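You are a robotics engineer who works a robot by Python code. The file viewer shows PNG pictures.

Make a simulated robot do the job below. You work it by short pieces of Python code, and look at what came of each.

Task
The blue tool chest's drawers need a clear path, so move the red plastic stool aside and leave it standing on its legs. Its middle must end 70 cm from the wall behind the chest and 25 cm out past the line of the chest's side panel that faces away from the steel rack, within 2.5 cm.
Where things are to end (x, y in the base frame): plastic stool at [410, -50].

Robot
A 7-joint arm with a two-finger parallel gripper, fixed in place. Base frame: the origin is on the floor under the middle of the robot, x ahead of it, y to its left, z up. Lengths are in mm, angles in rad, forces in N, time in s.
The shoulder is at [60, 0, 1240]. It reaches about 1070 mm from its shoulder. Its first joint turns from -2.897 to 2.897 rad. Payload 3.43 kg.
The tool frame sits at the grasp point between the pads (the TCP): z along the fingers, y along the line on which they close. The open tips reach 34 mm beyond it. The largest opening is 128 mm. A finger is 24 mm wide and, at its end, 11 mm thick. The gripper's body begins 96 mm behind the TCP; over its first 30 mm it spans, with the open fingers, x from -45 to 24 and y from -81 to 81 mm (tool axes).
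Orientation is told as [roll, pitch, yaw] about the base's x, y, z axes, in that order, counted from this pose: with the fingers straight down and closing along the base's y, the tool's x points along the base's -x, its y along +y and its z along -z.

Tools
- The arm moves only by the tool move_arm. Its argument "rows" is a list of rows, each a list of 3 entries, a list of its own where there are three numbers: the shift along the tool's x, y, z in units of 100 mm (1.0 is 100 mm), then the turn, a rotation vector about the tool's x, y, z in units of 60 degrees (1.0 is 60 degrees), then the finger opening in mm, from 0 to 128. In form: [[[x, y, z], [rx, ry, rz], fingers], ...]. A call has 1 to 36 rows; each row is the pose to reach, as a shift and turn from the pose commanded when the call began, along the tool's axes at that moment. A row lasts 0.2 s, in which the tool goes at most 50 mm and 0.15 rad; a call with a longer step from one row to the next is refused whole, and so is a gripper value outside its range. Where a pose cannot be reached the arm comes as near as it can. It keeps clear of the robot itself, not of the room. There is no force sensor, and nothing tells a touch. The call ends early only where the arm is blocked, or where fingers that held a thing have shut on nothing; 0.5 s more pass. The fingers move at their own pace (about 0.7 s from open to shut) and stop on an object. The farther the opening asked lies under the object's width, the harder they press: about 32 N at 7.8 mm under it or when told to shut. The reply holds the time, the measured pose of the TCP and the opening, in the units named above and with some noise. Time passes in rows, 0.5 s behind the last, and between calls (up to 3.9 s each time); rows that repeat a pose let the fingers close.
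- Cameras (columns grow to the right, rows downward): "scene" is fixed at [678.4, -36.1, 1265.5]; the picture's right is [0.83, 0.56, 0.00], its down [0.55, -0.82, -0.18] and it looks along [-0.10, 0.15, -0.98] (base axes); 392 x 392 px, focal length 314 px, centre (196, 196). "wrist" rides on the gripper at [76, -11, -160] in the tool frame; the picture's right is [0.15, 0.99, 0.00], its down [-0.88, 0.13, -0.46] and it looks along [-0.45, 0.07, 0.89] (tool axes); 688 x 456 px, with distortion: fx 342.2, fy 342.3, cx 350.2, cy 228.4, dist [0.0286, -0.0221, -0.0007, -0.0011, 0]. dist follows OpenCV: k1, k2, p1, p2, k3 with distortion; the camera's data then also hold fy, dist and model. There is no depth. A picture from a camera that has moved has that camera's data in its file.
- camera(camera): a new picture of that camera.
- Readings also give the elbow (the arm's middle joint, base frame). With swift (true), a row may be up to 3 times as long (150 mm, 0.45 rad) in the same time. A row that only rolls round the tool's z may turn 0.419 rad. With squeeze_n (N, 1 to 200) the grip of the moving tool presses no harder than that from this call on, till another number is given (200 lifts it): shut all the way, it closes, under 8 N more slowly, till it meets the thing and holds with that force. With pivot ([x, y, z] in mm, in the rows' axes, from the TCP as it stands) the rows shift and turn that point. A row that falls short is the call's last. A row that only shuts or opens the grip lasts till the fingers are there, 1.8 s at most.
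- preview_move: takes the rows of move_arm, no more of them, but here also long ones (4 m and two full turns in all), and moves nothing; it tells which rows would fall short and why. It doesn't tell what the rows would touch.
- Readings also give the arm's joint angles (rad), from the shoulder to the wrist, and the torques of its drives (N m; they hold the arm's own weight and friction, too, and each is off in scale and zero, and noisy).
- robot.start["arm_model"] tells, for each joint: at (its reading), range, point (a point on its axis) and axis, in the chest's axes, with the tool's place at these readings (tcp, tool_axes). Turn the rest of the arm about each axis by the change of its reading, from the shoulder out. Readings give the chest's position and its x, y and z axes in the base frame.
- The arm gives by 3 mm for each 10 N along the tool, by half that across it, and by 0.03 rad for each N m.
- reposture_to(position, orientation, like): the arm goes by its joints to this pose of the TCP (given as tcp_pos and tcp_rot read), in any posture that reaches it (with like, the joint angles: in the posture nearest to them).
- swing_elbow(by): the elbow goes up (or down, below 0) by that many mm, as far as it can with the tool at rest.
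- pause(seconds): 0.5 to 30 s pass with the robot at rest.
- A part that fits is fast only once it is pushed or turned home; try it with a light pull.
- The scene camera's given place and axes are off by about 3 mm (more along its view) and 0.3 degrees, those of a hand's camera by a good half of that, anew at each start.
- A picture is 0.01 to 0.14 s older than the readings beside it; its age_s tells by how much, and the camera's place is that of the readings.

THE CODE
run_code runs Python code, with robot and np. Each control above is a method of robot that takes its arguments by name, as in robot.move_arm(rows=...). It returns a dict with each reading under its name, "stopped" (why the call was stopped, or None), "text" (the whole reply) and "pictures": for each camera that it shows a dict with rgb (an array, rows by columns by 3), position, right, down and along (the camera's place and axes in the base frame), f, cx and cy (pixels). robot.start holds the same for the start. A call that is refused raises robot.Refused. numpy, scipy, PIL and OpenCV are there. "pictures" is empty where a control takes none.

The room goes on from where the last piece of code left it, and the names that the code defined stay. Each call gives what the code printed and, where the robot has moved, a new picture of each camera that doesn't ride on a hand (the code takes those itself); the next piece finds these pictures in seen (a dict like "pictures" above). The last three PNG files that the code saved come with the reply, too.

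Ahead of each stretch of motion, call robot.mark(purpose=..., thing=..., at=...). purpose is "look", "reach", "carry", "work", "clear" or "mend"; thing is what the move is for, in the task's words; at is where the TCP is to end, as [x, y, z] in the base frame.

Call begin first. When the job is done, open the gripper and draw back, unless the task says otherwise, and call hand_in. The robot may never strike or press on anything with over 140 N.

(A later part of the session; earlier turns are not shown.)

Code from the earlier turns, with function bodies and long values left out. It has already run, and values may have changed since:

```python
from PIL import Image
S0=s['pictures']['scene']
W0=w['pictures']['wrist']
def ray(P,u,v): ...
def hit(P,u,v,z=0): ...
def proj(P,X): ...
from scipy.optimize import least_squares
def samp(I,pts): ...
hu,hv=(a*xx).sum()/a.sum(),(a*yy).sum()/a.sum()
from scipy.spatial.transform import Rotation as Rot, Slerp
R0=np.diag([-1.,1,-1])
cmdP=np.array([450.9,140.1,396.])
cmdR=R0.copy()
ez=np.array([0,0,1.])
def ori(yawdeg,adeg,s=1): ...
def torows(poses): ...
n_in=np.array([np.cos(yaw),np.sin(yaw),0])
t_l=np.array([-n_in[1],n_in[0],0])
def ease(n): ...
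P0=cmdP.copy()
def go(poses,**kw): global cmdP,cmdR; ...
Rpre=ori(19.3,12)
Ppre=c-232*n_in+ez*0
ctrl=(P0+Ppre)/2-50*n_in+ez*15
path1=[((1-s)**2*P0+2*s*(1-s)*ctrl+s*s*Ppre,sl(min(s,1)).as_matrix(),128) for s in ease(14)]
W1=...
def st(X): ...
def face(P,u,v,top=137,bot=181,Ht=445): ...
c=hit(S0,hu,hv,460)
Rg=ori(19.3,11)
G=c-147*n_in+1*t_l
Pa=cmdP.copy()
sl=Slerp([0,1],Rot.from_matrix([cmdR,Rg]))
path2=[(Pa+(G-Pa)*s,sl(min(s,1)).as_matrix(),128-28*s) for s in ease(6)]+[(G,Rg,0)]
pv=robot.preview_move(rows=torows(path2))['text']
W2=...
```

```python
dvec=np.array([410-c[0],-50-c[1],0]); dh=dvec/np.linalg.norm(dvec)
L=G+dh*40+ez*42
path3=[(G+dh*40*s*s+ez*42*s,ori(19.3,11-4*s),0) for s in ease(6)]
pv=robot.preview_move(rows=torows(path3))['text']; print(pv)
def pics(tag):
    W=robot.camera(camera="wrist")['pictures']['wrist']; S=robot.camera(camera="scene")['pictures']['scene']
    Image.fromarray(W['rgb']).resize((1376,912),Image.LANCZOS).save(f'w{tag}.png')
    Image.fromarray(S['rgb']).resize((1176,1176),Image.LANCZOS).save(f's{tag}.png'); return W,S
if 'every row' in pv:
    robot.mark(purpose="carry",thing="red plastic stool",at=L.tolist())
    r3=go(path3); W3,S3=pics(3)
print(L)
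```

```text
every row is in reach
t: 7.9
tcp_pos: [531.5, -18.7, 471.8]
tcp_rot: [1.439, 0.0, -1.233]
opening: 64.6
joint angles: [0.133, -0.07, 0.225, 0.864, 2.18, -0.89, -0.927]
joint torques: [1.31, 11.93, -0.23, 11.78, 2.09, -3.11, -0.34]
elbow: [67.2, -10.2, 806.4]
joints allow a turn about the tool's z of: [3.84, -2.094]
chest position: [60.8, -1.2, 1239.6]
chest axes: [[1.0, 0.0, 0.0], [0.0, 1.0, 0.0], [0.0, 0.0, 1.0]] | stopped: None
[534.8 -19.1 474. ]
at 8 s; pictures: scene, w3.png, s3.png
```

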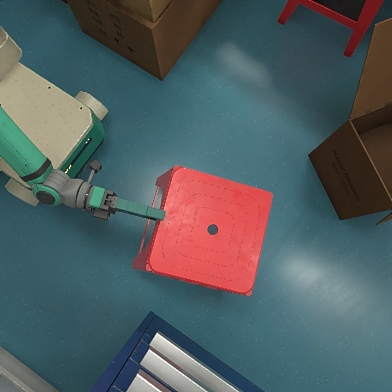

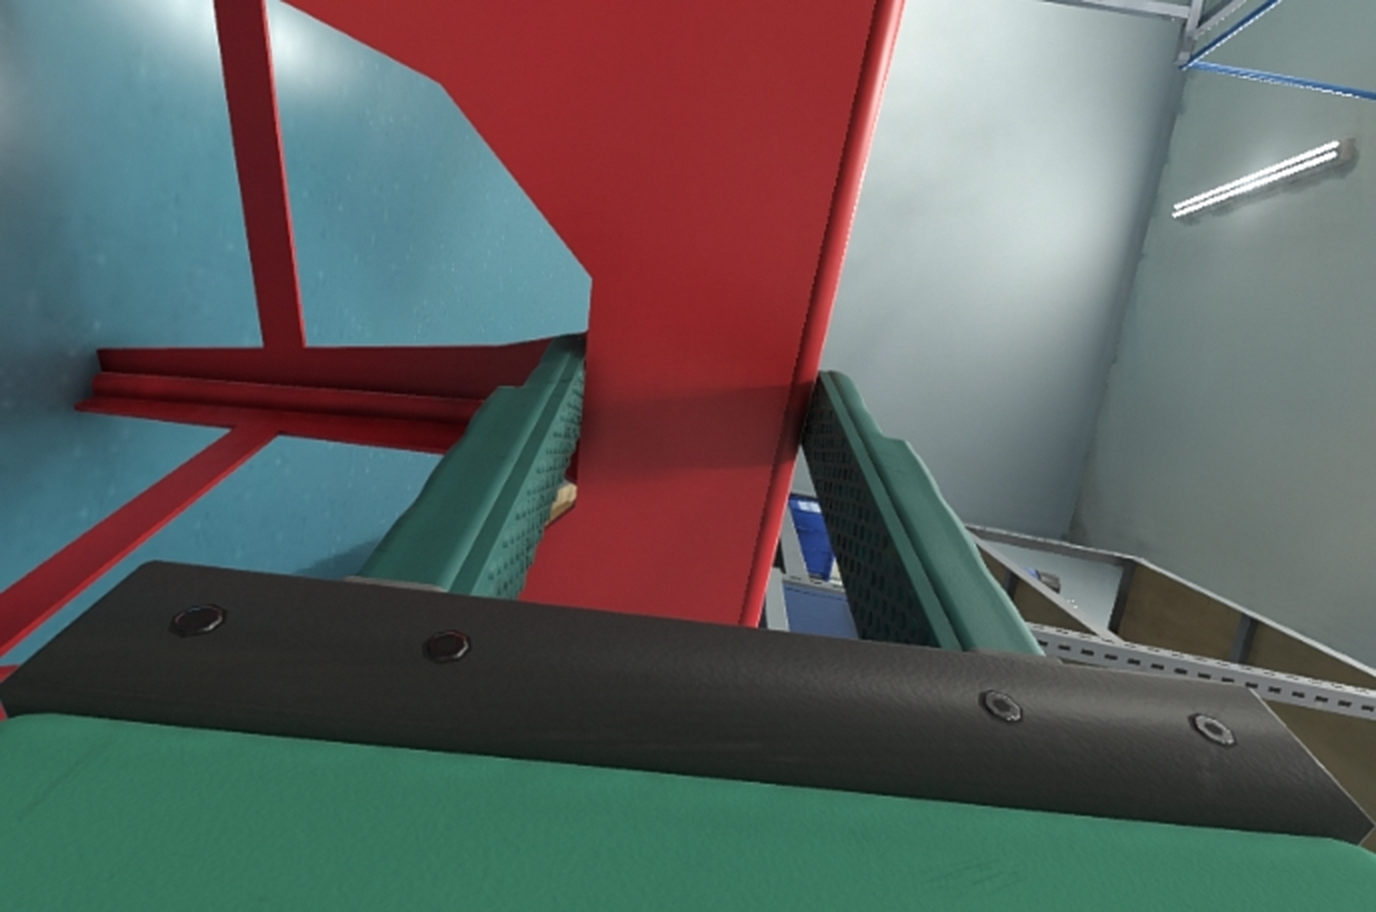

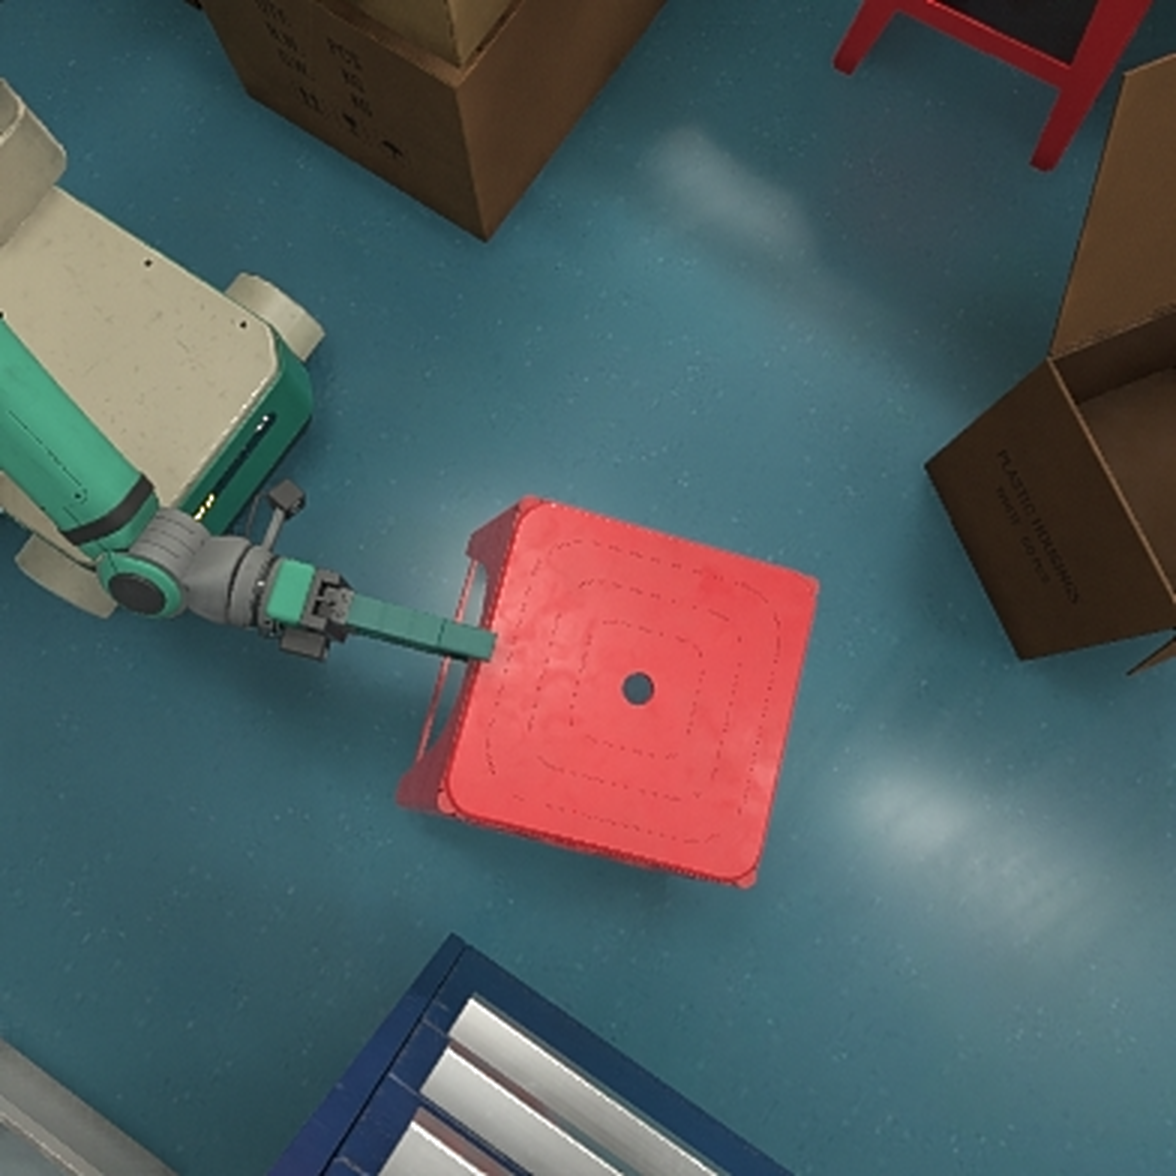

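```python
def hole(S,guess):
    R_=S['rgb'][...,0].astype(float); u0,v0=int(round(guess[0])),int(round(guess[1]))
    sub=R_[v0-10:v0+11,u0-10:u0+11]; bg=np.median(np.r_[sub[0],sub[-1],sub[:,0],sub[:,-1]])
    a=np.clip((bg-sub)/(bg-np.percentile(sub,5)),0,1); a[a<0.2]=0
    yy,xx=np.mgrid[v0-10:v0+11,u0-10:u0+11]; return np.array([(a*xx).sum(),(a*yy).sum()])/a.sum()
MW=np.array([face(W2,583,275,top=134),face(W2,442,82,top=134),face(W2,568,505,top=134),st(hit(W2,249/2-.25,333/2-.25)),st(hit(W2,224/2-.25,383/2-.25))])
print(MW)
def fitpose(W,uvW,S,MS,uvS,x0):
    def res(x):
        Rm=Rot.from_euler('xyz',x[3:],degrees=True).as_matrix()
        return np.r_[(proj(W,MW@Rm.T+x[:3])-(np.array(uvW)/2-.25)).ravel(),(proj(S,np.array(MS)@Rm.T+x[:3])-np.array(uvS)).ravel()]
    o=least_squares(res,x0); Rm=Rot.from_euler('xyz',o.x[3:],degrees=True).as_matrix()
    print(o.x,'rms',np.sqrt(np.mean(o.fun**2))); print(feet@Rm.T+o.x[:3]); return o.x[:3],Rm
feet=np.array([[-182,182,0],[-182,-182,0],[182,182,0],[182,-182,0.]])
p3,Rs3=fitpose(W3,[(592,277),(440,82),(576,506),(98,349),(75,408)],S3,[(0,0,460),(-180,-180,0)],[hole(S3,(212,229)),(397/3-.33,803/3-.33)],[650,20,20,0,7,19])
print('tcp in stool',Rs3.T@(np.array(r3['tcp_pos'])-p3))
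for z in (70,100,140): print('wheel',hit(S3,324/3,332/3,z),hit(S3,303/3,360/3,z),hit(S3,108/3,616/3,z),hit(S3,130/3,588/3,z))
for z in (170,190,210): print('screws',hit(S3,243/3-.33,324/3-.33,z),hit(S3,75/3-.33,540/3-.33,z),'column',hit(S3,57/3,182/3,z))
```

```text
[[-139.3   36.8  394.4]
 [-143.    74.6  359.6]
 [-139.3  -32.   394.6]
 [ 184.3 -148.7    0. ]
 [ 150.8 -182.3    0. ]]
[618.5  10.3  26.6  -0.1   8.3  19.7] rms 0.1797619097663991
[[ 387.5  120.8   52.6]
 [ 510.4 -221.8   53.1]
 [ 726.5  242.4    0.2]
 [ 849.5 -100.2    0.7]]
tcp in stool [-154.7    1.5  427.4]
wheel [ 64.7 231.5  70. ] [ 65.5 183.3  70. ] [  69.2 -235.6   70. ] [  69.6 -191.2   70. ]
wheel [ 80.1 224.8 100. ] [ 80.9 177.8 100. ] [  84.5 -230.6  100. ] [  84.8 -187.3  100. ]
wheel [100.7 215.8 140. ] [101.4 170.5 140. ] [ 104.9 -223.9  140. ] [ 105.2 -182.2  140. ]
screws [ 24.3 161.4 170. ] [  27.6 -169.4  170. ] column [-290.6  181.5  170. ]
screws [ 36.3 157.8 190. ] [  39.5 -167.   190. ] column [-272.9  177.5  190. ]
screws [ 48.2 154.2 210. ] [  51.4 -164.5  210. ] column [-255.2  173.6  210. ]
at 8 s; pictures: none, as the robot has not moved
```

```python
print('castor',hit(W0,103/2,455/2,30),hit(W0,20/2,405/2,30),hit(W0,48/2,460/2,110))
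T=np.array([410,-50,0.])
def tcp_for(center,yawdeg,z,off=(-154.7,1.5)):
    y_=np.radians(yawdeg); n=np.array([np.cos(y_),np.sin(y_),0]); t=np.array([-n[1],n[0],0])
    return np.array([center[0],center[1],z])+off[0]*n+off[1]*t
for ye in (0,5,10):
  for a in (-1,0,1,2):
    M=np.array([410,-42,472.]); Rm=ori((19.3+ye)/2,-1)
    E=tcp_for(T,ye,428); Re=ori(ye,a); Rr=ori(ye,8)
    print(ye,a,robot.preview_move(rows=torows([(M,Rm,0),(E+ez*25,Re,0),(E,Re,0),(E-70*Rr[:,2],Rr,100)]))['text'])
```

```text
castor [ 712.6 -334.6   30. ] [ 674.5 -391.8   30. ] [ 671.1 -304.6  110. ]
0 -1 every row is in reach
0 0 every row is in reach
0 1 every row is in reach
0 2 every row is in reach
5 -1 every row is in reach
5 0 every row is in reach
5 1 every row is in reach
5 2 every row is in reach
10 -1 every row is in reach
10 0 every row is in reach
10 1 every row is in reach
10 2 every row is in reach
at 8 s; pictures: scene
```

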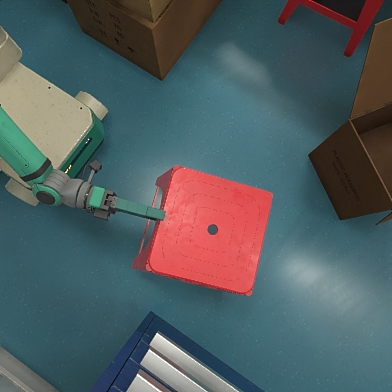

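```python
M=tcp_for((515,-18),8,474); Pa=cmdP.copy()
path4=[(Pa+(M-Pa)*s+ez*6*np.sin(np.pi*s),ori(19.3-11.3*s**1.5,7-8.3*(1-(1-min(s,1))**2)),0) for s in ease(11)]
pv=robot.preview_move(rows=torows(path4))['text']; print(pv,M)
if 'every row' in pv:
    robot.mark(purpose="carry",thing="red plastic stool",at=M.tolist())
    r4=go(path4); W4,S4=pics(4)
```

```text
every row is in reach [361.6 -38.  474. ]
t: 10.5
tcp_pos: [379.8, -37.0, 474.2]
tcp_rot: [1.588, -0.003, -1.394]
opening: 0.1
joint angles: [0.274, -0.284, 0.19, 0.873, 2.438, -1.148, -1.161]
joint torques: [1.92, -0.69, 0.24, 5.79, 0.58, -1.0, -0.24]
elbow: [-24.9, 14.7, 814.5]
joints allow a turn about the tool's z of: [4.189, -1.92]
chest position: [60.6, -1.2, 1239.7]
chest axes: [[1.0, 0.0, 0.0001], [0.0, 1.0, 0.0], [-0.0001, 0.0, 1.0]]
stopped in row 10: the held thing left the tool; the commanded pose is now the measured one | stopped: stopped in row 10: the held thing left the tool; the commanded pose is now the measured one
at 11 s; pictures: scene, w4.png, s4.png
```

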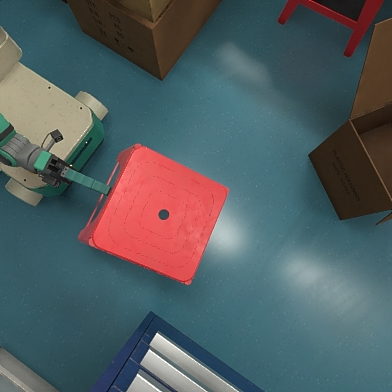

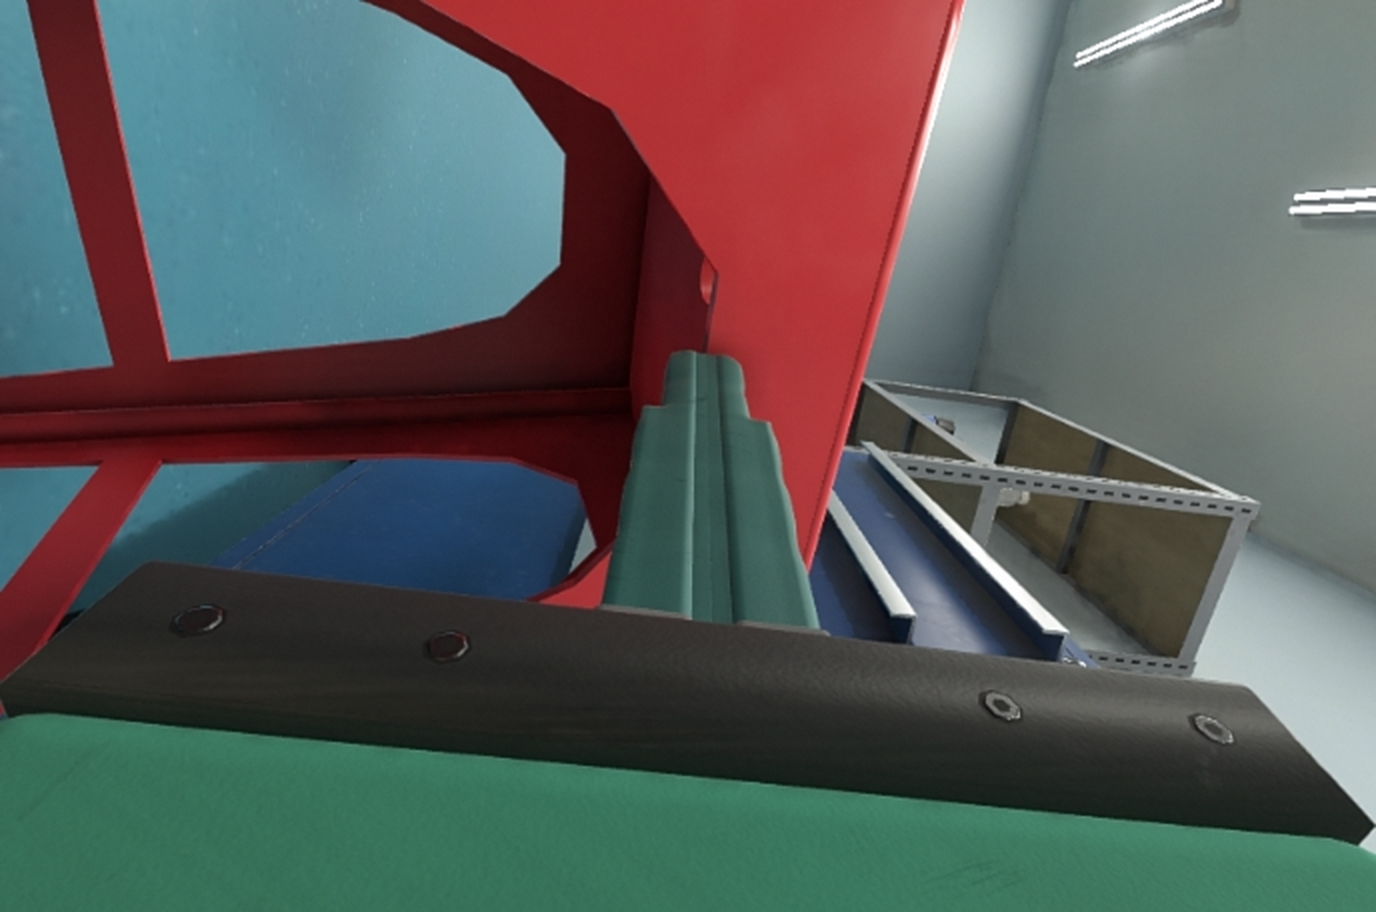

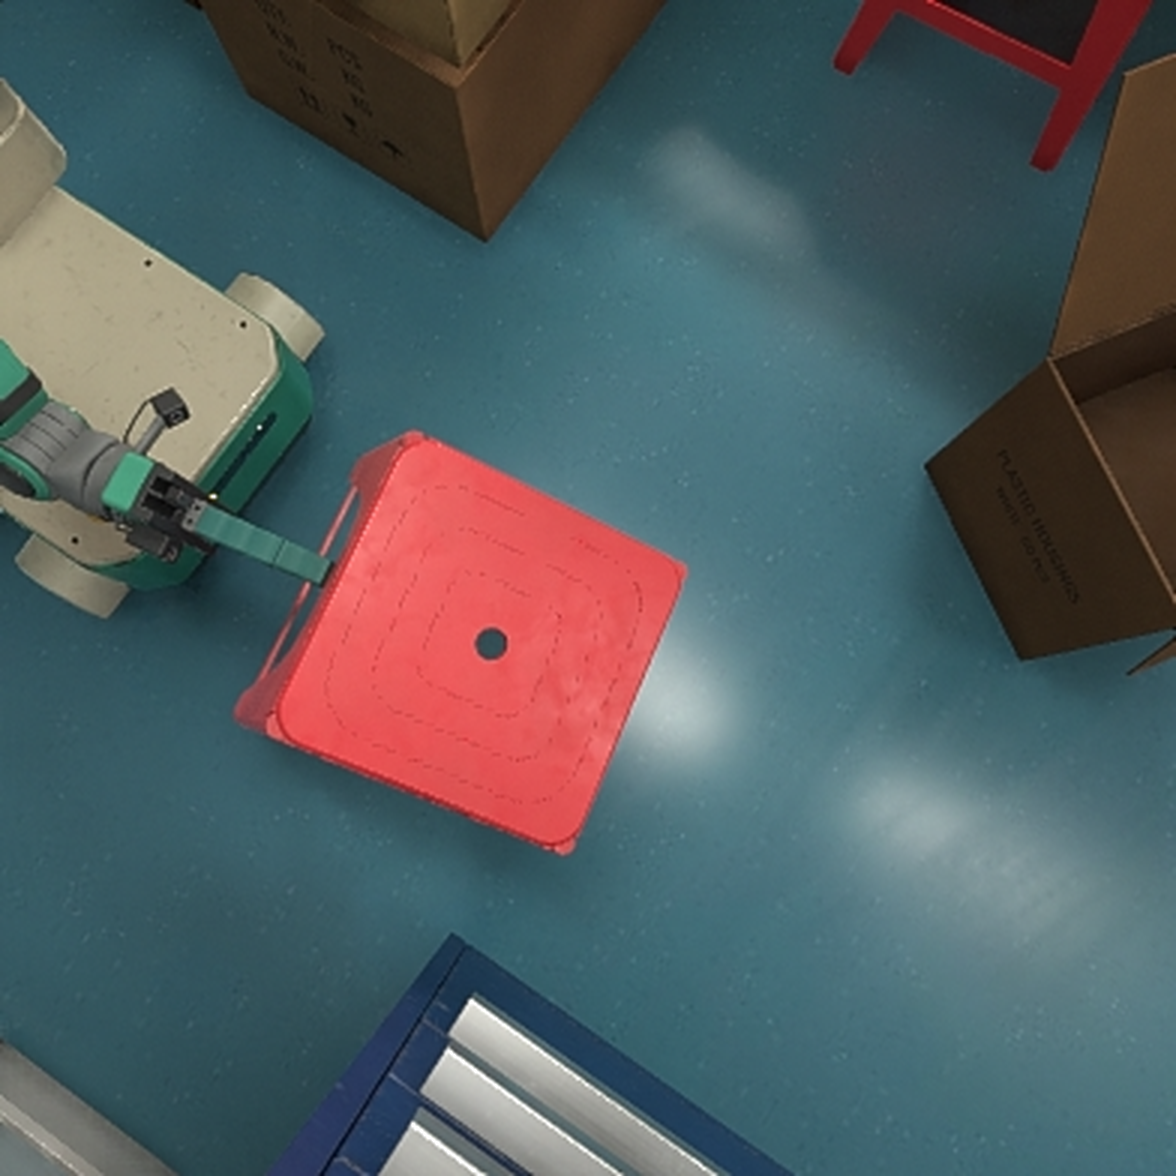

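```python
rr=robot.camera(camera="wrist"); print(rr['text'])
W5,S5=pics(5)
print(hole(S4,(163,214)),hole(S5,(163,214)), np.abs(W5['rgb'].astype(float)-W4['rgb']).mean())
MWold=MW.copy()
MW=np.array([MWold[0],MWold[1],[135,34,394.5],[135,-34,394.5],[139,72,360],[139,-72,360]])
p4,Rs4=fitpose(W4,[(718,272),(612,110),(566,155),(561,264),(508,74),(506,315)],S4,[(0,0,460),(-180,-180,0)],[hole(S4,(163,214)),(234/3-.33,717/3-.33)],[480,0,30,0,10,10])
print('tcp in stool',Rs4.T@(np.array(r4['tcp_pos'])-p4))
```

```text
taken
[163.3 214.1] [163.3 214.1] 7.0741034696722425
[427.7 -30.   56.2  -0.1  17.7  11.3] rms 0.8547267807641145
[[ 222.   114.5  111.3]
 [ 293.4 -242.4  111.6]
 [ 562.1  182.4    0.8]
 [ 633.5 -174.5    1.1]]
tcp in stool [-173.     2.2  383.6]
at 11 s; pictures: w5.png, s5.png
```

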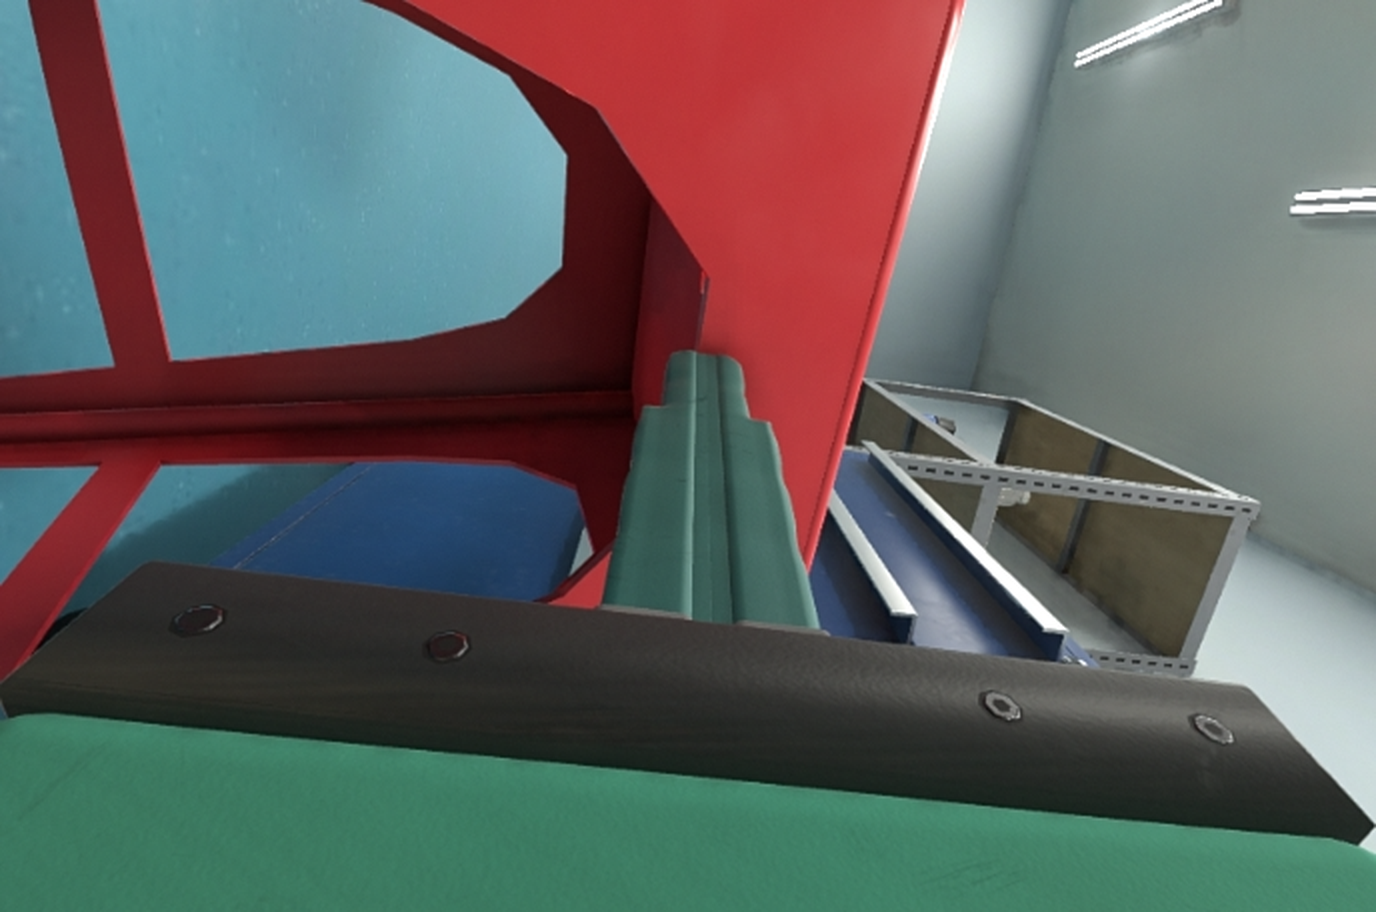

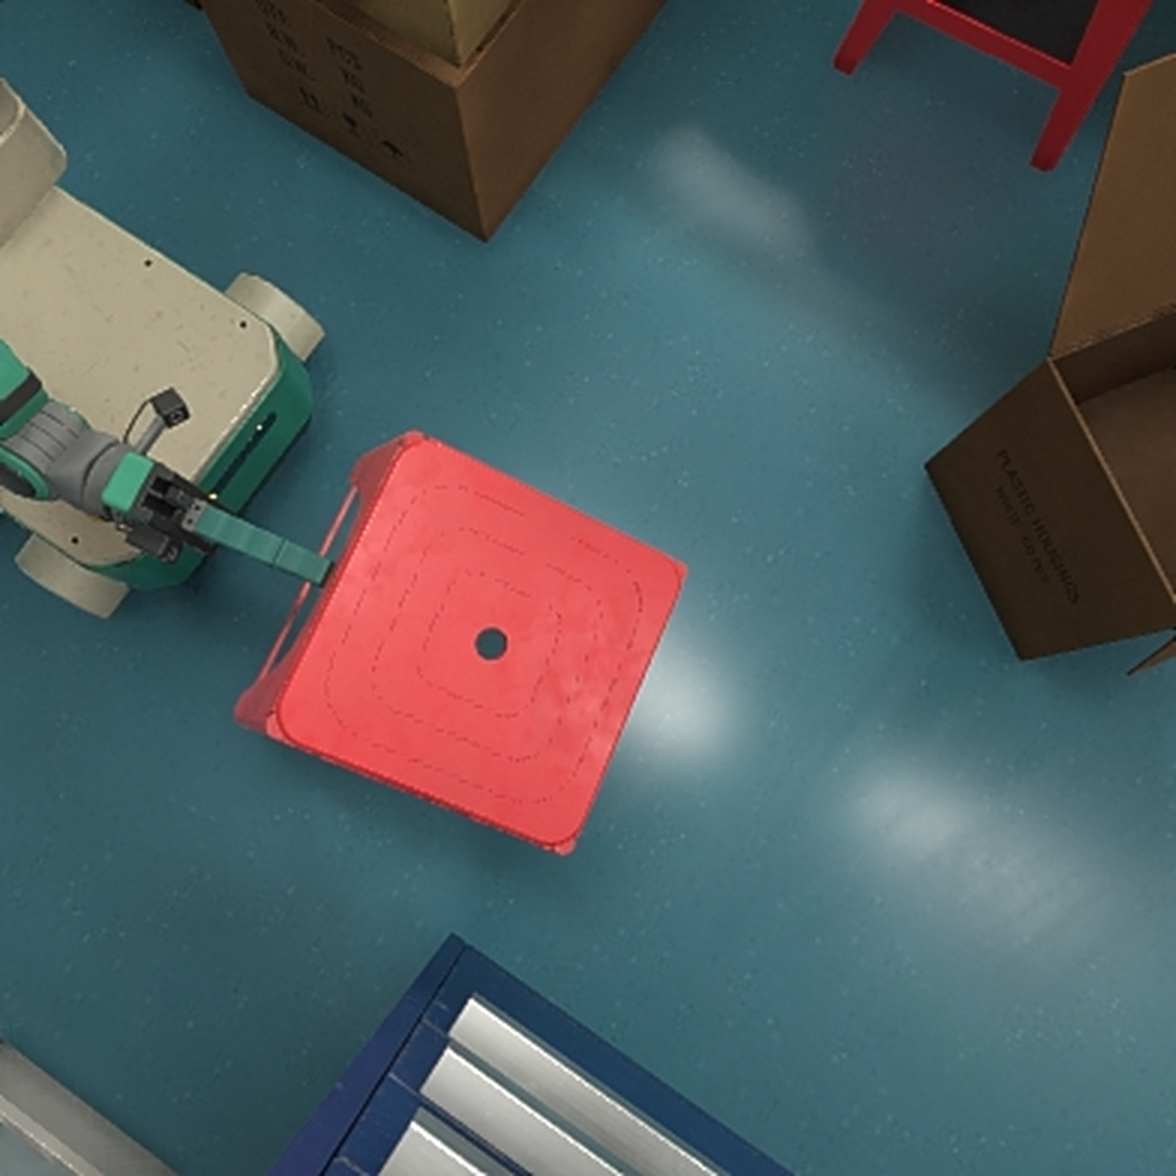

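```python
MW=np.array([MWold[0],MWold[1],[135,36.8,394.5],[135,-32,394.5],[139,74.6,359.6],[139,-70,359.6]])
p5,Rs5=fitpose(W5,[(709,277),(597,107),(568,156),(563,267),(510,75),(508,318)],S5,[(0,0,460),(-180,-180,0)],[hole(S5,(163,214)),(234/3-.33,717/3-.33)],[430,-30,50,0,17,10])
cmdP=np.array(r4['tcp_pos']); cmdR=Rot.from_euler('xyz',r4['tcp_rot']).as_matrix()@R0
tip=cmdP+34*cmdR[:,2]; tipS=Rs5.T@(tip-p5); print('tip',tip,'in stool',tipS)
a0=np.degrees(np.arcsin(-cmdR[2,2])); y0=np.degrees(np.arctan2(cmdR[1,2],cmdR[0,2])); print(a0,y0)
th0=np.arcsin(-Rs5[2,0]); ys=np.arctan2(Rs5[1,0],Rs5[0,0]); ax=np.array([-np.sin(ys),np.cos(ys),0])
piv=p5+Rs5@[182,0,0]; piv[2]=0; print(piv,np.degrees(th0))
path5=[]
for s in ease(12):
    tp=piv+Rot.from_rotvec(-ax*(th0+0.008)*s).apply(tip-piv)-ez*2*s; Rm=ori(y0+(np.degrees(ys)-y0)*s,a0+(10-a0)*s)
    path5.append((tp-34*Rm[:,2],Rm,0)); print(tp,np.linalg.norm(tp-285*Rm[:,2]-[60.7,-1.2,1239.6]).round())
print(robot.preview_move(rows=torows(path5))['text'])
W5b=robot.camera(camera="wrist")['pictures']['wrist']
Image.fromarray(np.hstack([W5['rgb'][110:230,310:400],W5b['rgb'][110:230,310:400]])).resize((1440,960),Image.BICUBIC).save('a.png')
```

```text
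[431.9 -31.2  54.3  -0.3  16.6  10.7] rms 0.6082026489381667
[[ 226.5  115.2  105.5]
 [ 294.7 -242.4  107.3]
 [ 569.2  180.     1.3]
 [ 637.4 -177.5    3.1]]
tip [413.3 -31.  474.8] in stool [-137.9    1.6  397.7]
-0.9856934307000009 10.132640739692835
[603.3   1.3   0. ] 16.635068117132093
[407.9 -32.  472.5] 777.0
[397.3 -34.  467.6] 777.0
[384.2 -36.5 461.3] 778.0
[371.3 -39.  454.5] 779.0
[358.6 -41.4 447.4] 781.0
[346.  -43.7 439.9] 783.0
[333.7 -46.1 432. ] 786.0
[321.6 -48.4 423.8] 789.0
[309.8 -50.6 415.2] 793.0
[298.1 -52.8 406.3] 798.0
[289.  -54.5 398.9] 802.0
[284.5 -55.4 395.2] 804.0
every row is in reach
at 11 s; pictures: scene, a.png
```

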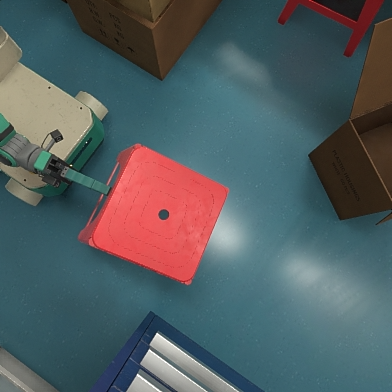

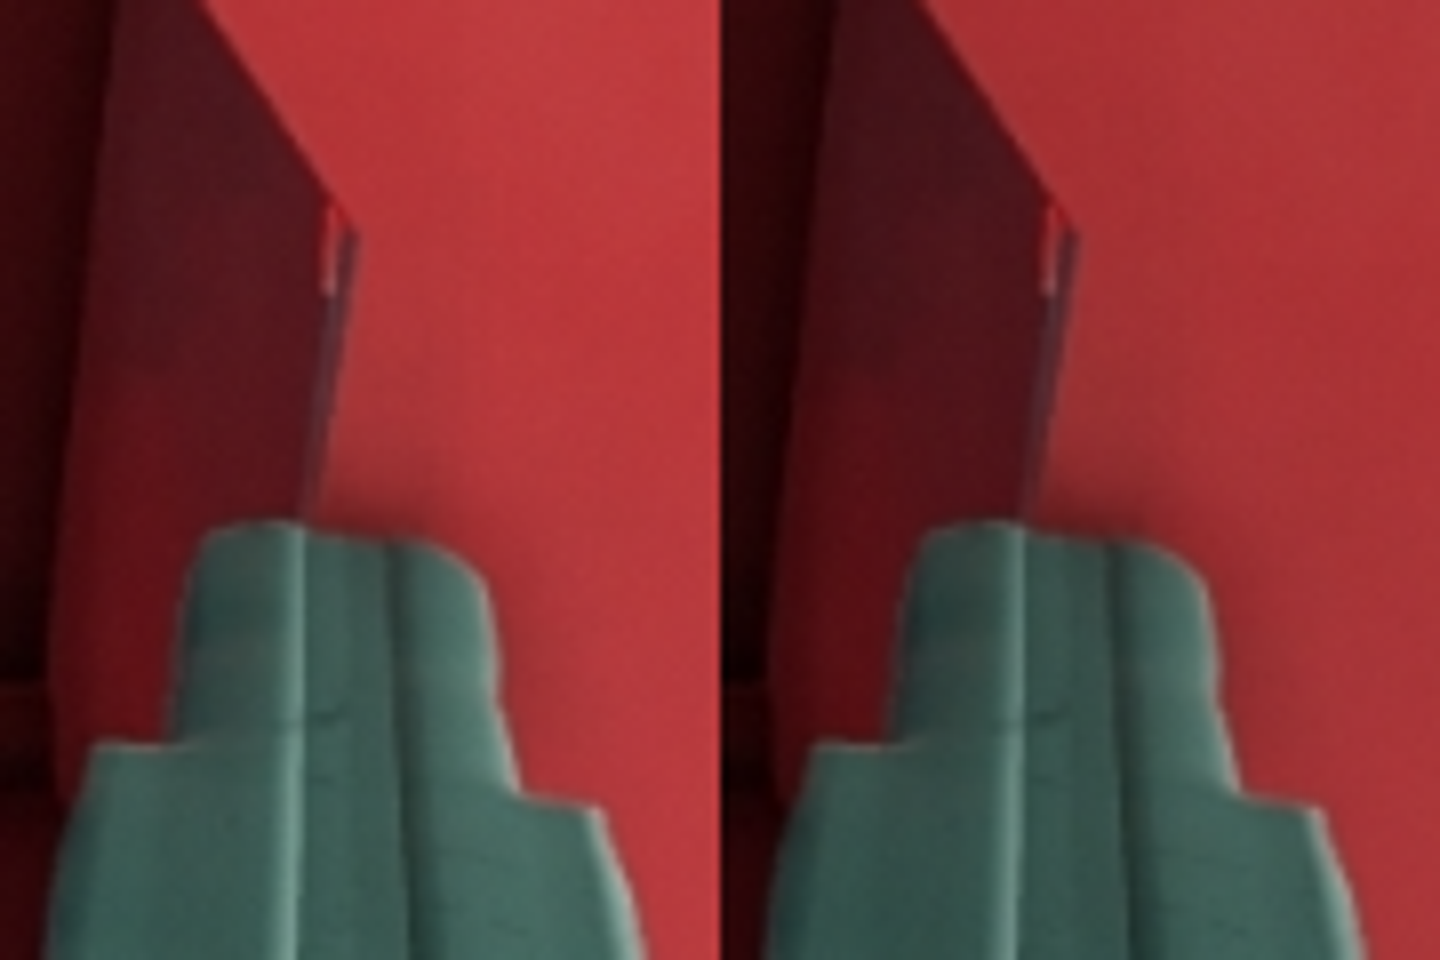

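```python
robot.mark(purpose="mend",thing="red plastic stool",at=path5[-1][0].tolist())
r6=go(path5); W6,S6=pics(6)
```

```text
t: 13.6
tcp_pos: [249.7, -60.3, 400.2]
tcp_rot: [1.409, 0.004, -1.39]
opening: 0.1
joint angles: [0.119, -0.3, 0.511, 0.607, 2.292, -1.278, -1.21]
joint torques: [2.02, -5.05, 0.69, 3.42, 0.48, -0.89, -0.16]
elbow: [-34.6, -8.0, 814.1]
joints allow a turn about the tool's z of: [4.363, -1.745]
chest position: [60.6, -1.2, 1239.7]
chest axes: [[1.0, 0.0, 0.0001], [0.0, 1.0, 0.0], [-0.0001, 0.0, 1.0]] | stopped: None
at 14 s; pictures: scene, w6.png, s6.png
```

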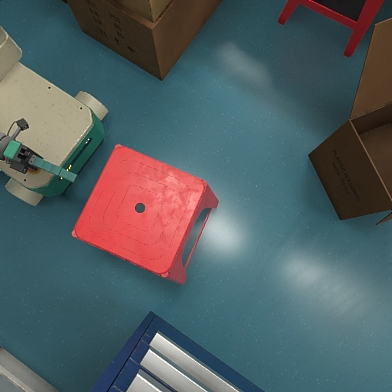

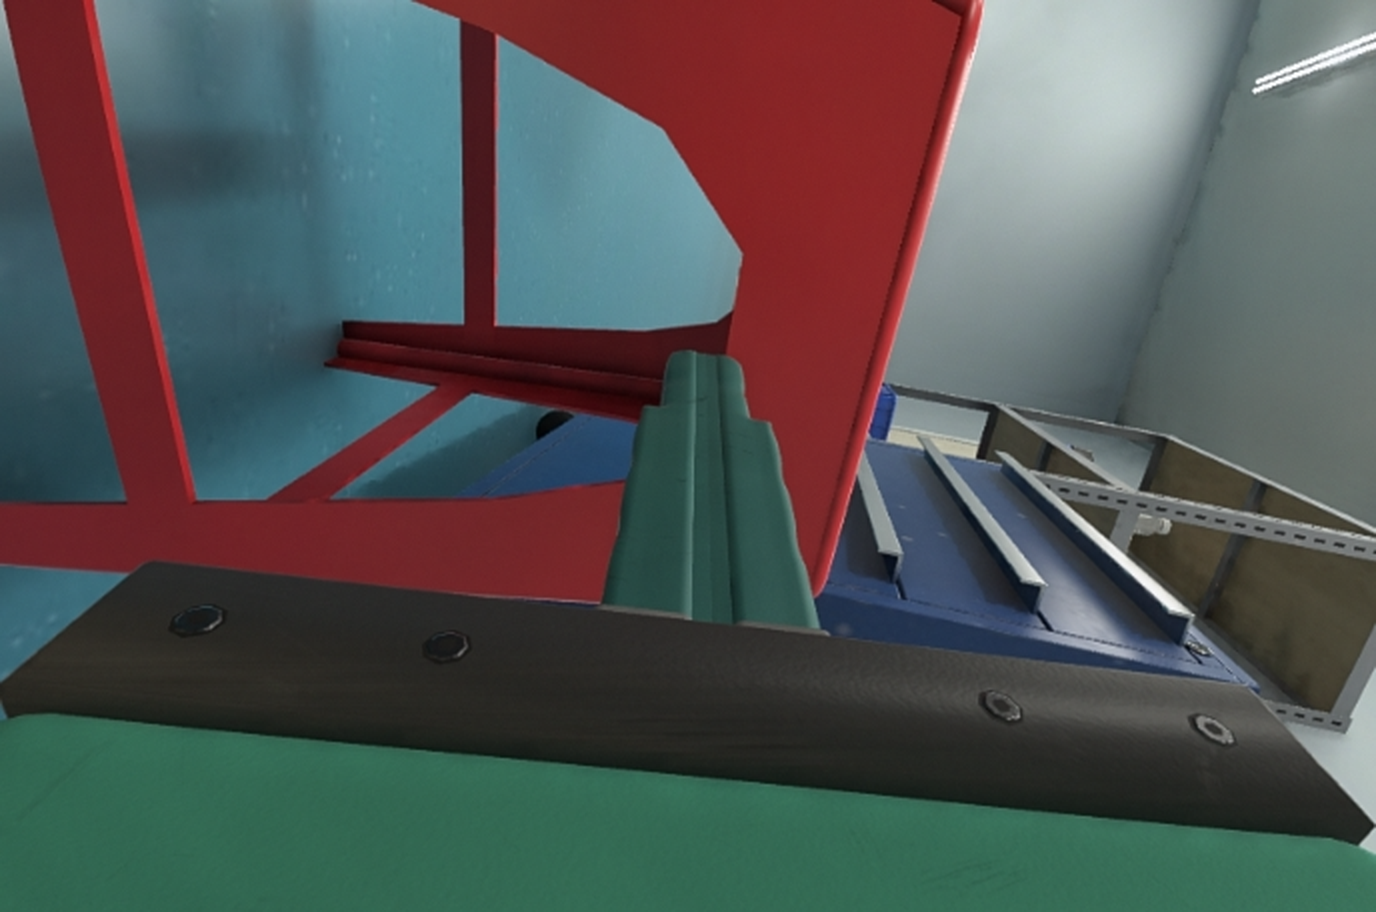

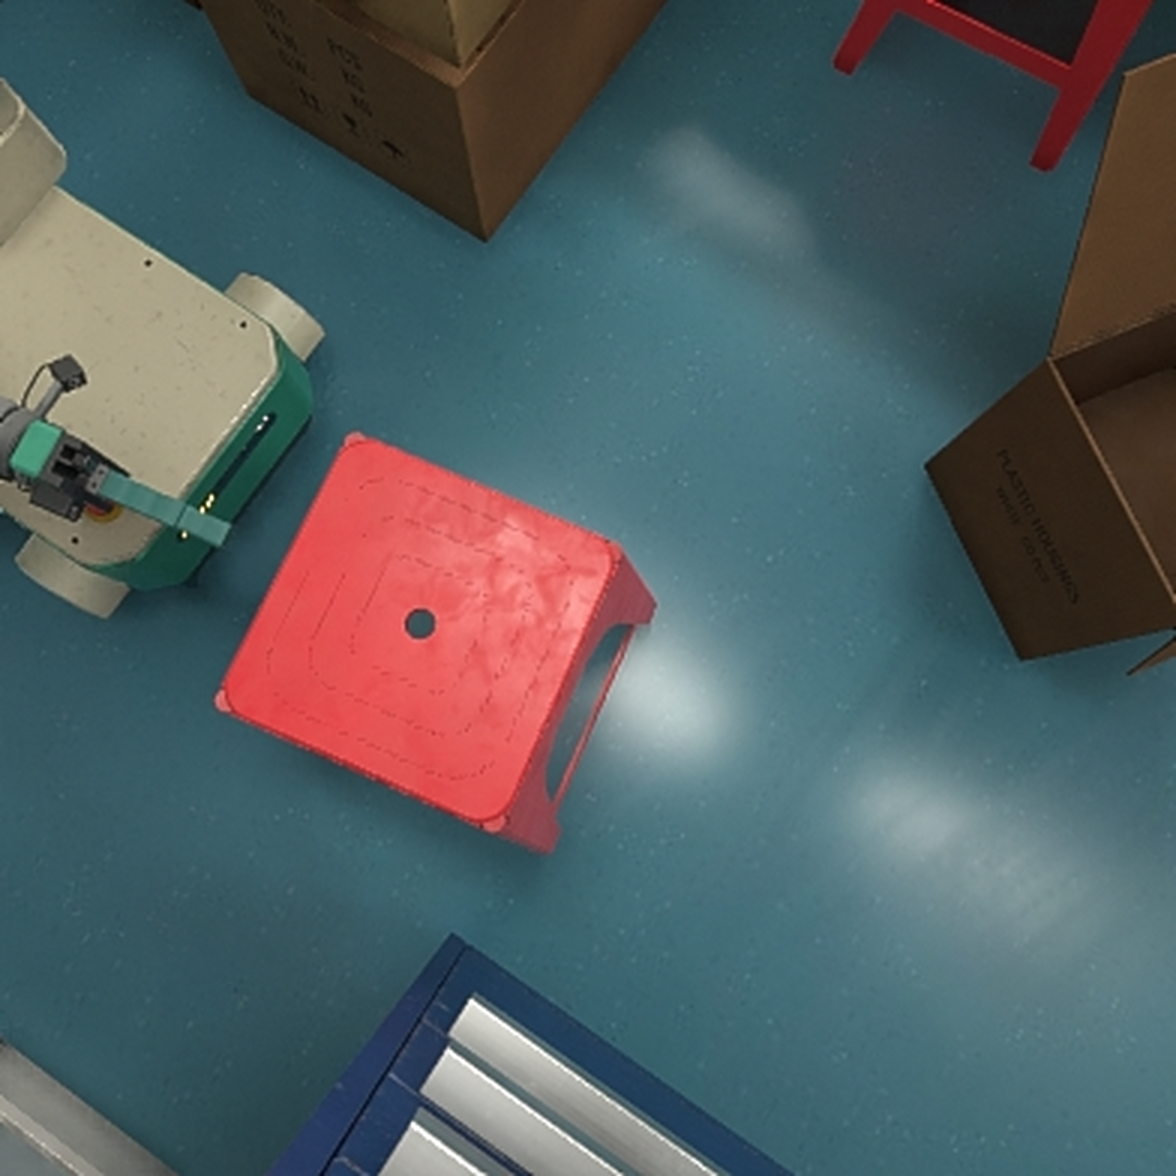

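```python
W7=robot.camera(camera="wrist")['pictures']['wrist']; S7=robot.camera(camera="scene")['pictures']['scene']
print(hole(S6,(140,208)),hole(S7,(140,208)),hit(S7,*hole(S7,(140,208)),460))
MW=MWold[[0,1,3,4]]
p7,Rs7=fitpose(W6,[(743,252),(665,130),(343,321),(324,364)],S7,[(0,0,460),(180,-180,0),(180,180,0)],[hole(S7,(140,208)),(553/3-.33,853/3-.33),(657/3-.33,604/3-.33)],[470,-30,0,0,0,10])
Image.fromarray(W7['rgb']).resize((1376,912),Image.LANCZOS).save('w7.png')
```

```text
[139.6 207.5] [139.6 207.5] [494.  -24.3 460. ]
[495.3 -22.7   0.7   0.2   0.1  10.3] rms 0.512184689973201
[[ 283.9  124.     1.4]
 [ 348.6 -234.1    0.4]
 [ 642.   188.8    1. ]
 [ 706.8 -169.4   -0.1]]
at 14 s; pictures: w7.png
```

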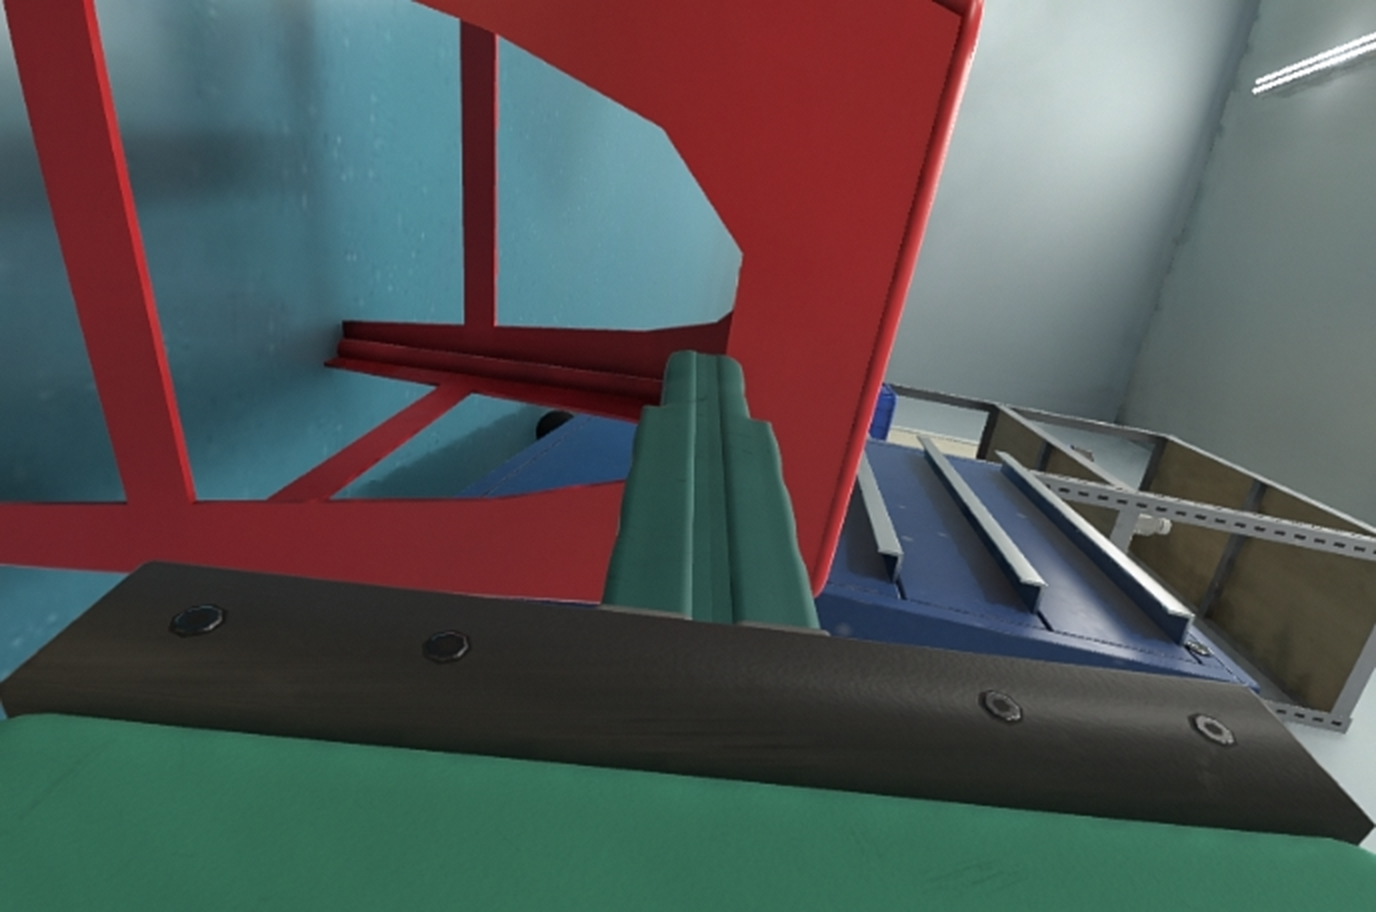

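```python
c2=np.array([494.6,-23.5,0]); Y2=10.3
G2=tcp_for(c2,Y2,430.3,off=(-140,1)); Pa=cmdP.copy()
ss=[.04,.12,.23,.37,.54,.73,.9,1]
path6=[]
for s in ss:
    p=Pa+(G2-Pa)*s; p[2]=Pa[2]+(G2[2]-Pa[2])*(1-(1-s)**4); path6.append((p,ori(Y2,10-2*s),104))
path6.append((G2,ori(Y2,8),0))
pv=robot.preview_move(rows=torows(path6))['text']; print(pv,G2)
if 'every row' in pv:
    robot.mark(purpose="mend",thing="red plastic stool",at=G2.tolist())
    r8=go(path6); W8,S8=pics(8); print(hit(S8,*hole(S8,(140,208)),460))
```

```text
every row is in reach [356.7 -47.5 430.3]
t: 16.9
tcp_pos: [354.6, -47.2, 431.4]
tcp_rot: [1.451, 0.0, -1.394]
opening: 68.7
joint angles: [0.278, -0.274, 0.258, 0.803, 2.327, -1.101, -1.134]
joint torques: [0.78, -1.0, 0.22, 6.46, 0.31, -0.53, 0.17]
elbow: [-19.9, 9.9, 809.8]
joints allow a turn about the tool's z of: [4.189, -1.92]
chest position: [60.6, -1.2, 1239.7]
chest axes: [[1.0, 0.0, 0.0001], [0.0, 1.0, 0.0], [-0.0001, 0.0, 1.0]] | stopped: None
[493.7 -24.3 460. ]
at 17 s; pictures: scene, w8.png, s8.png
```

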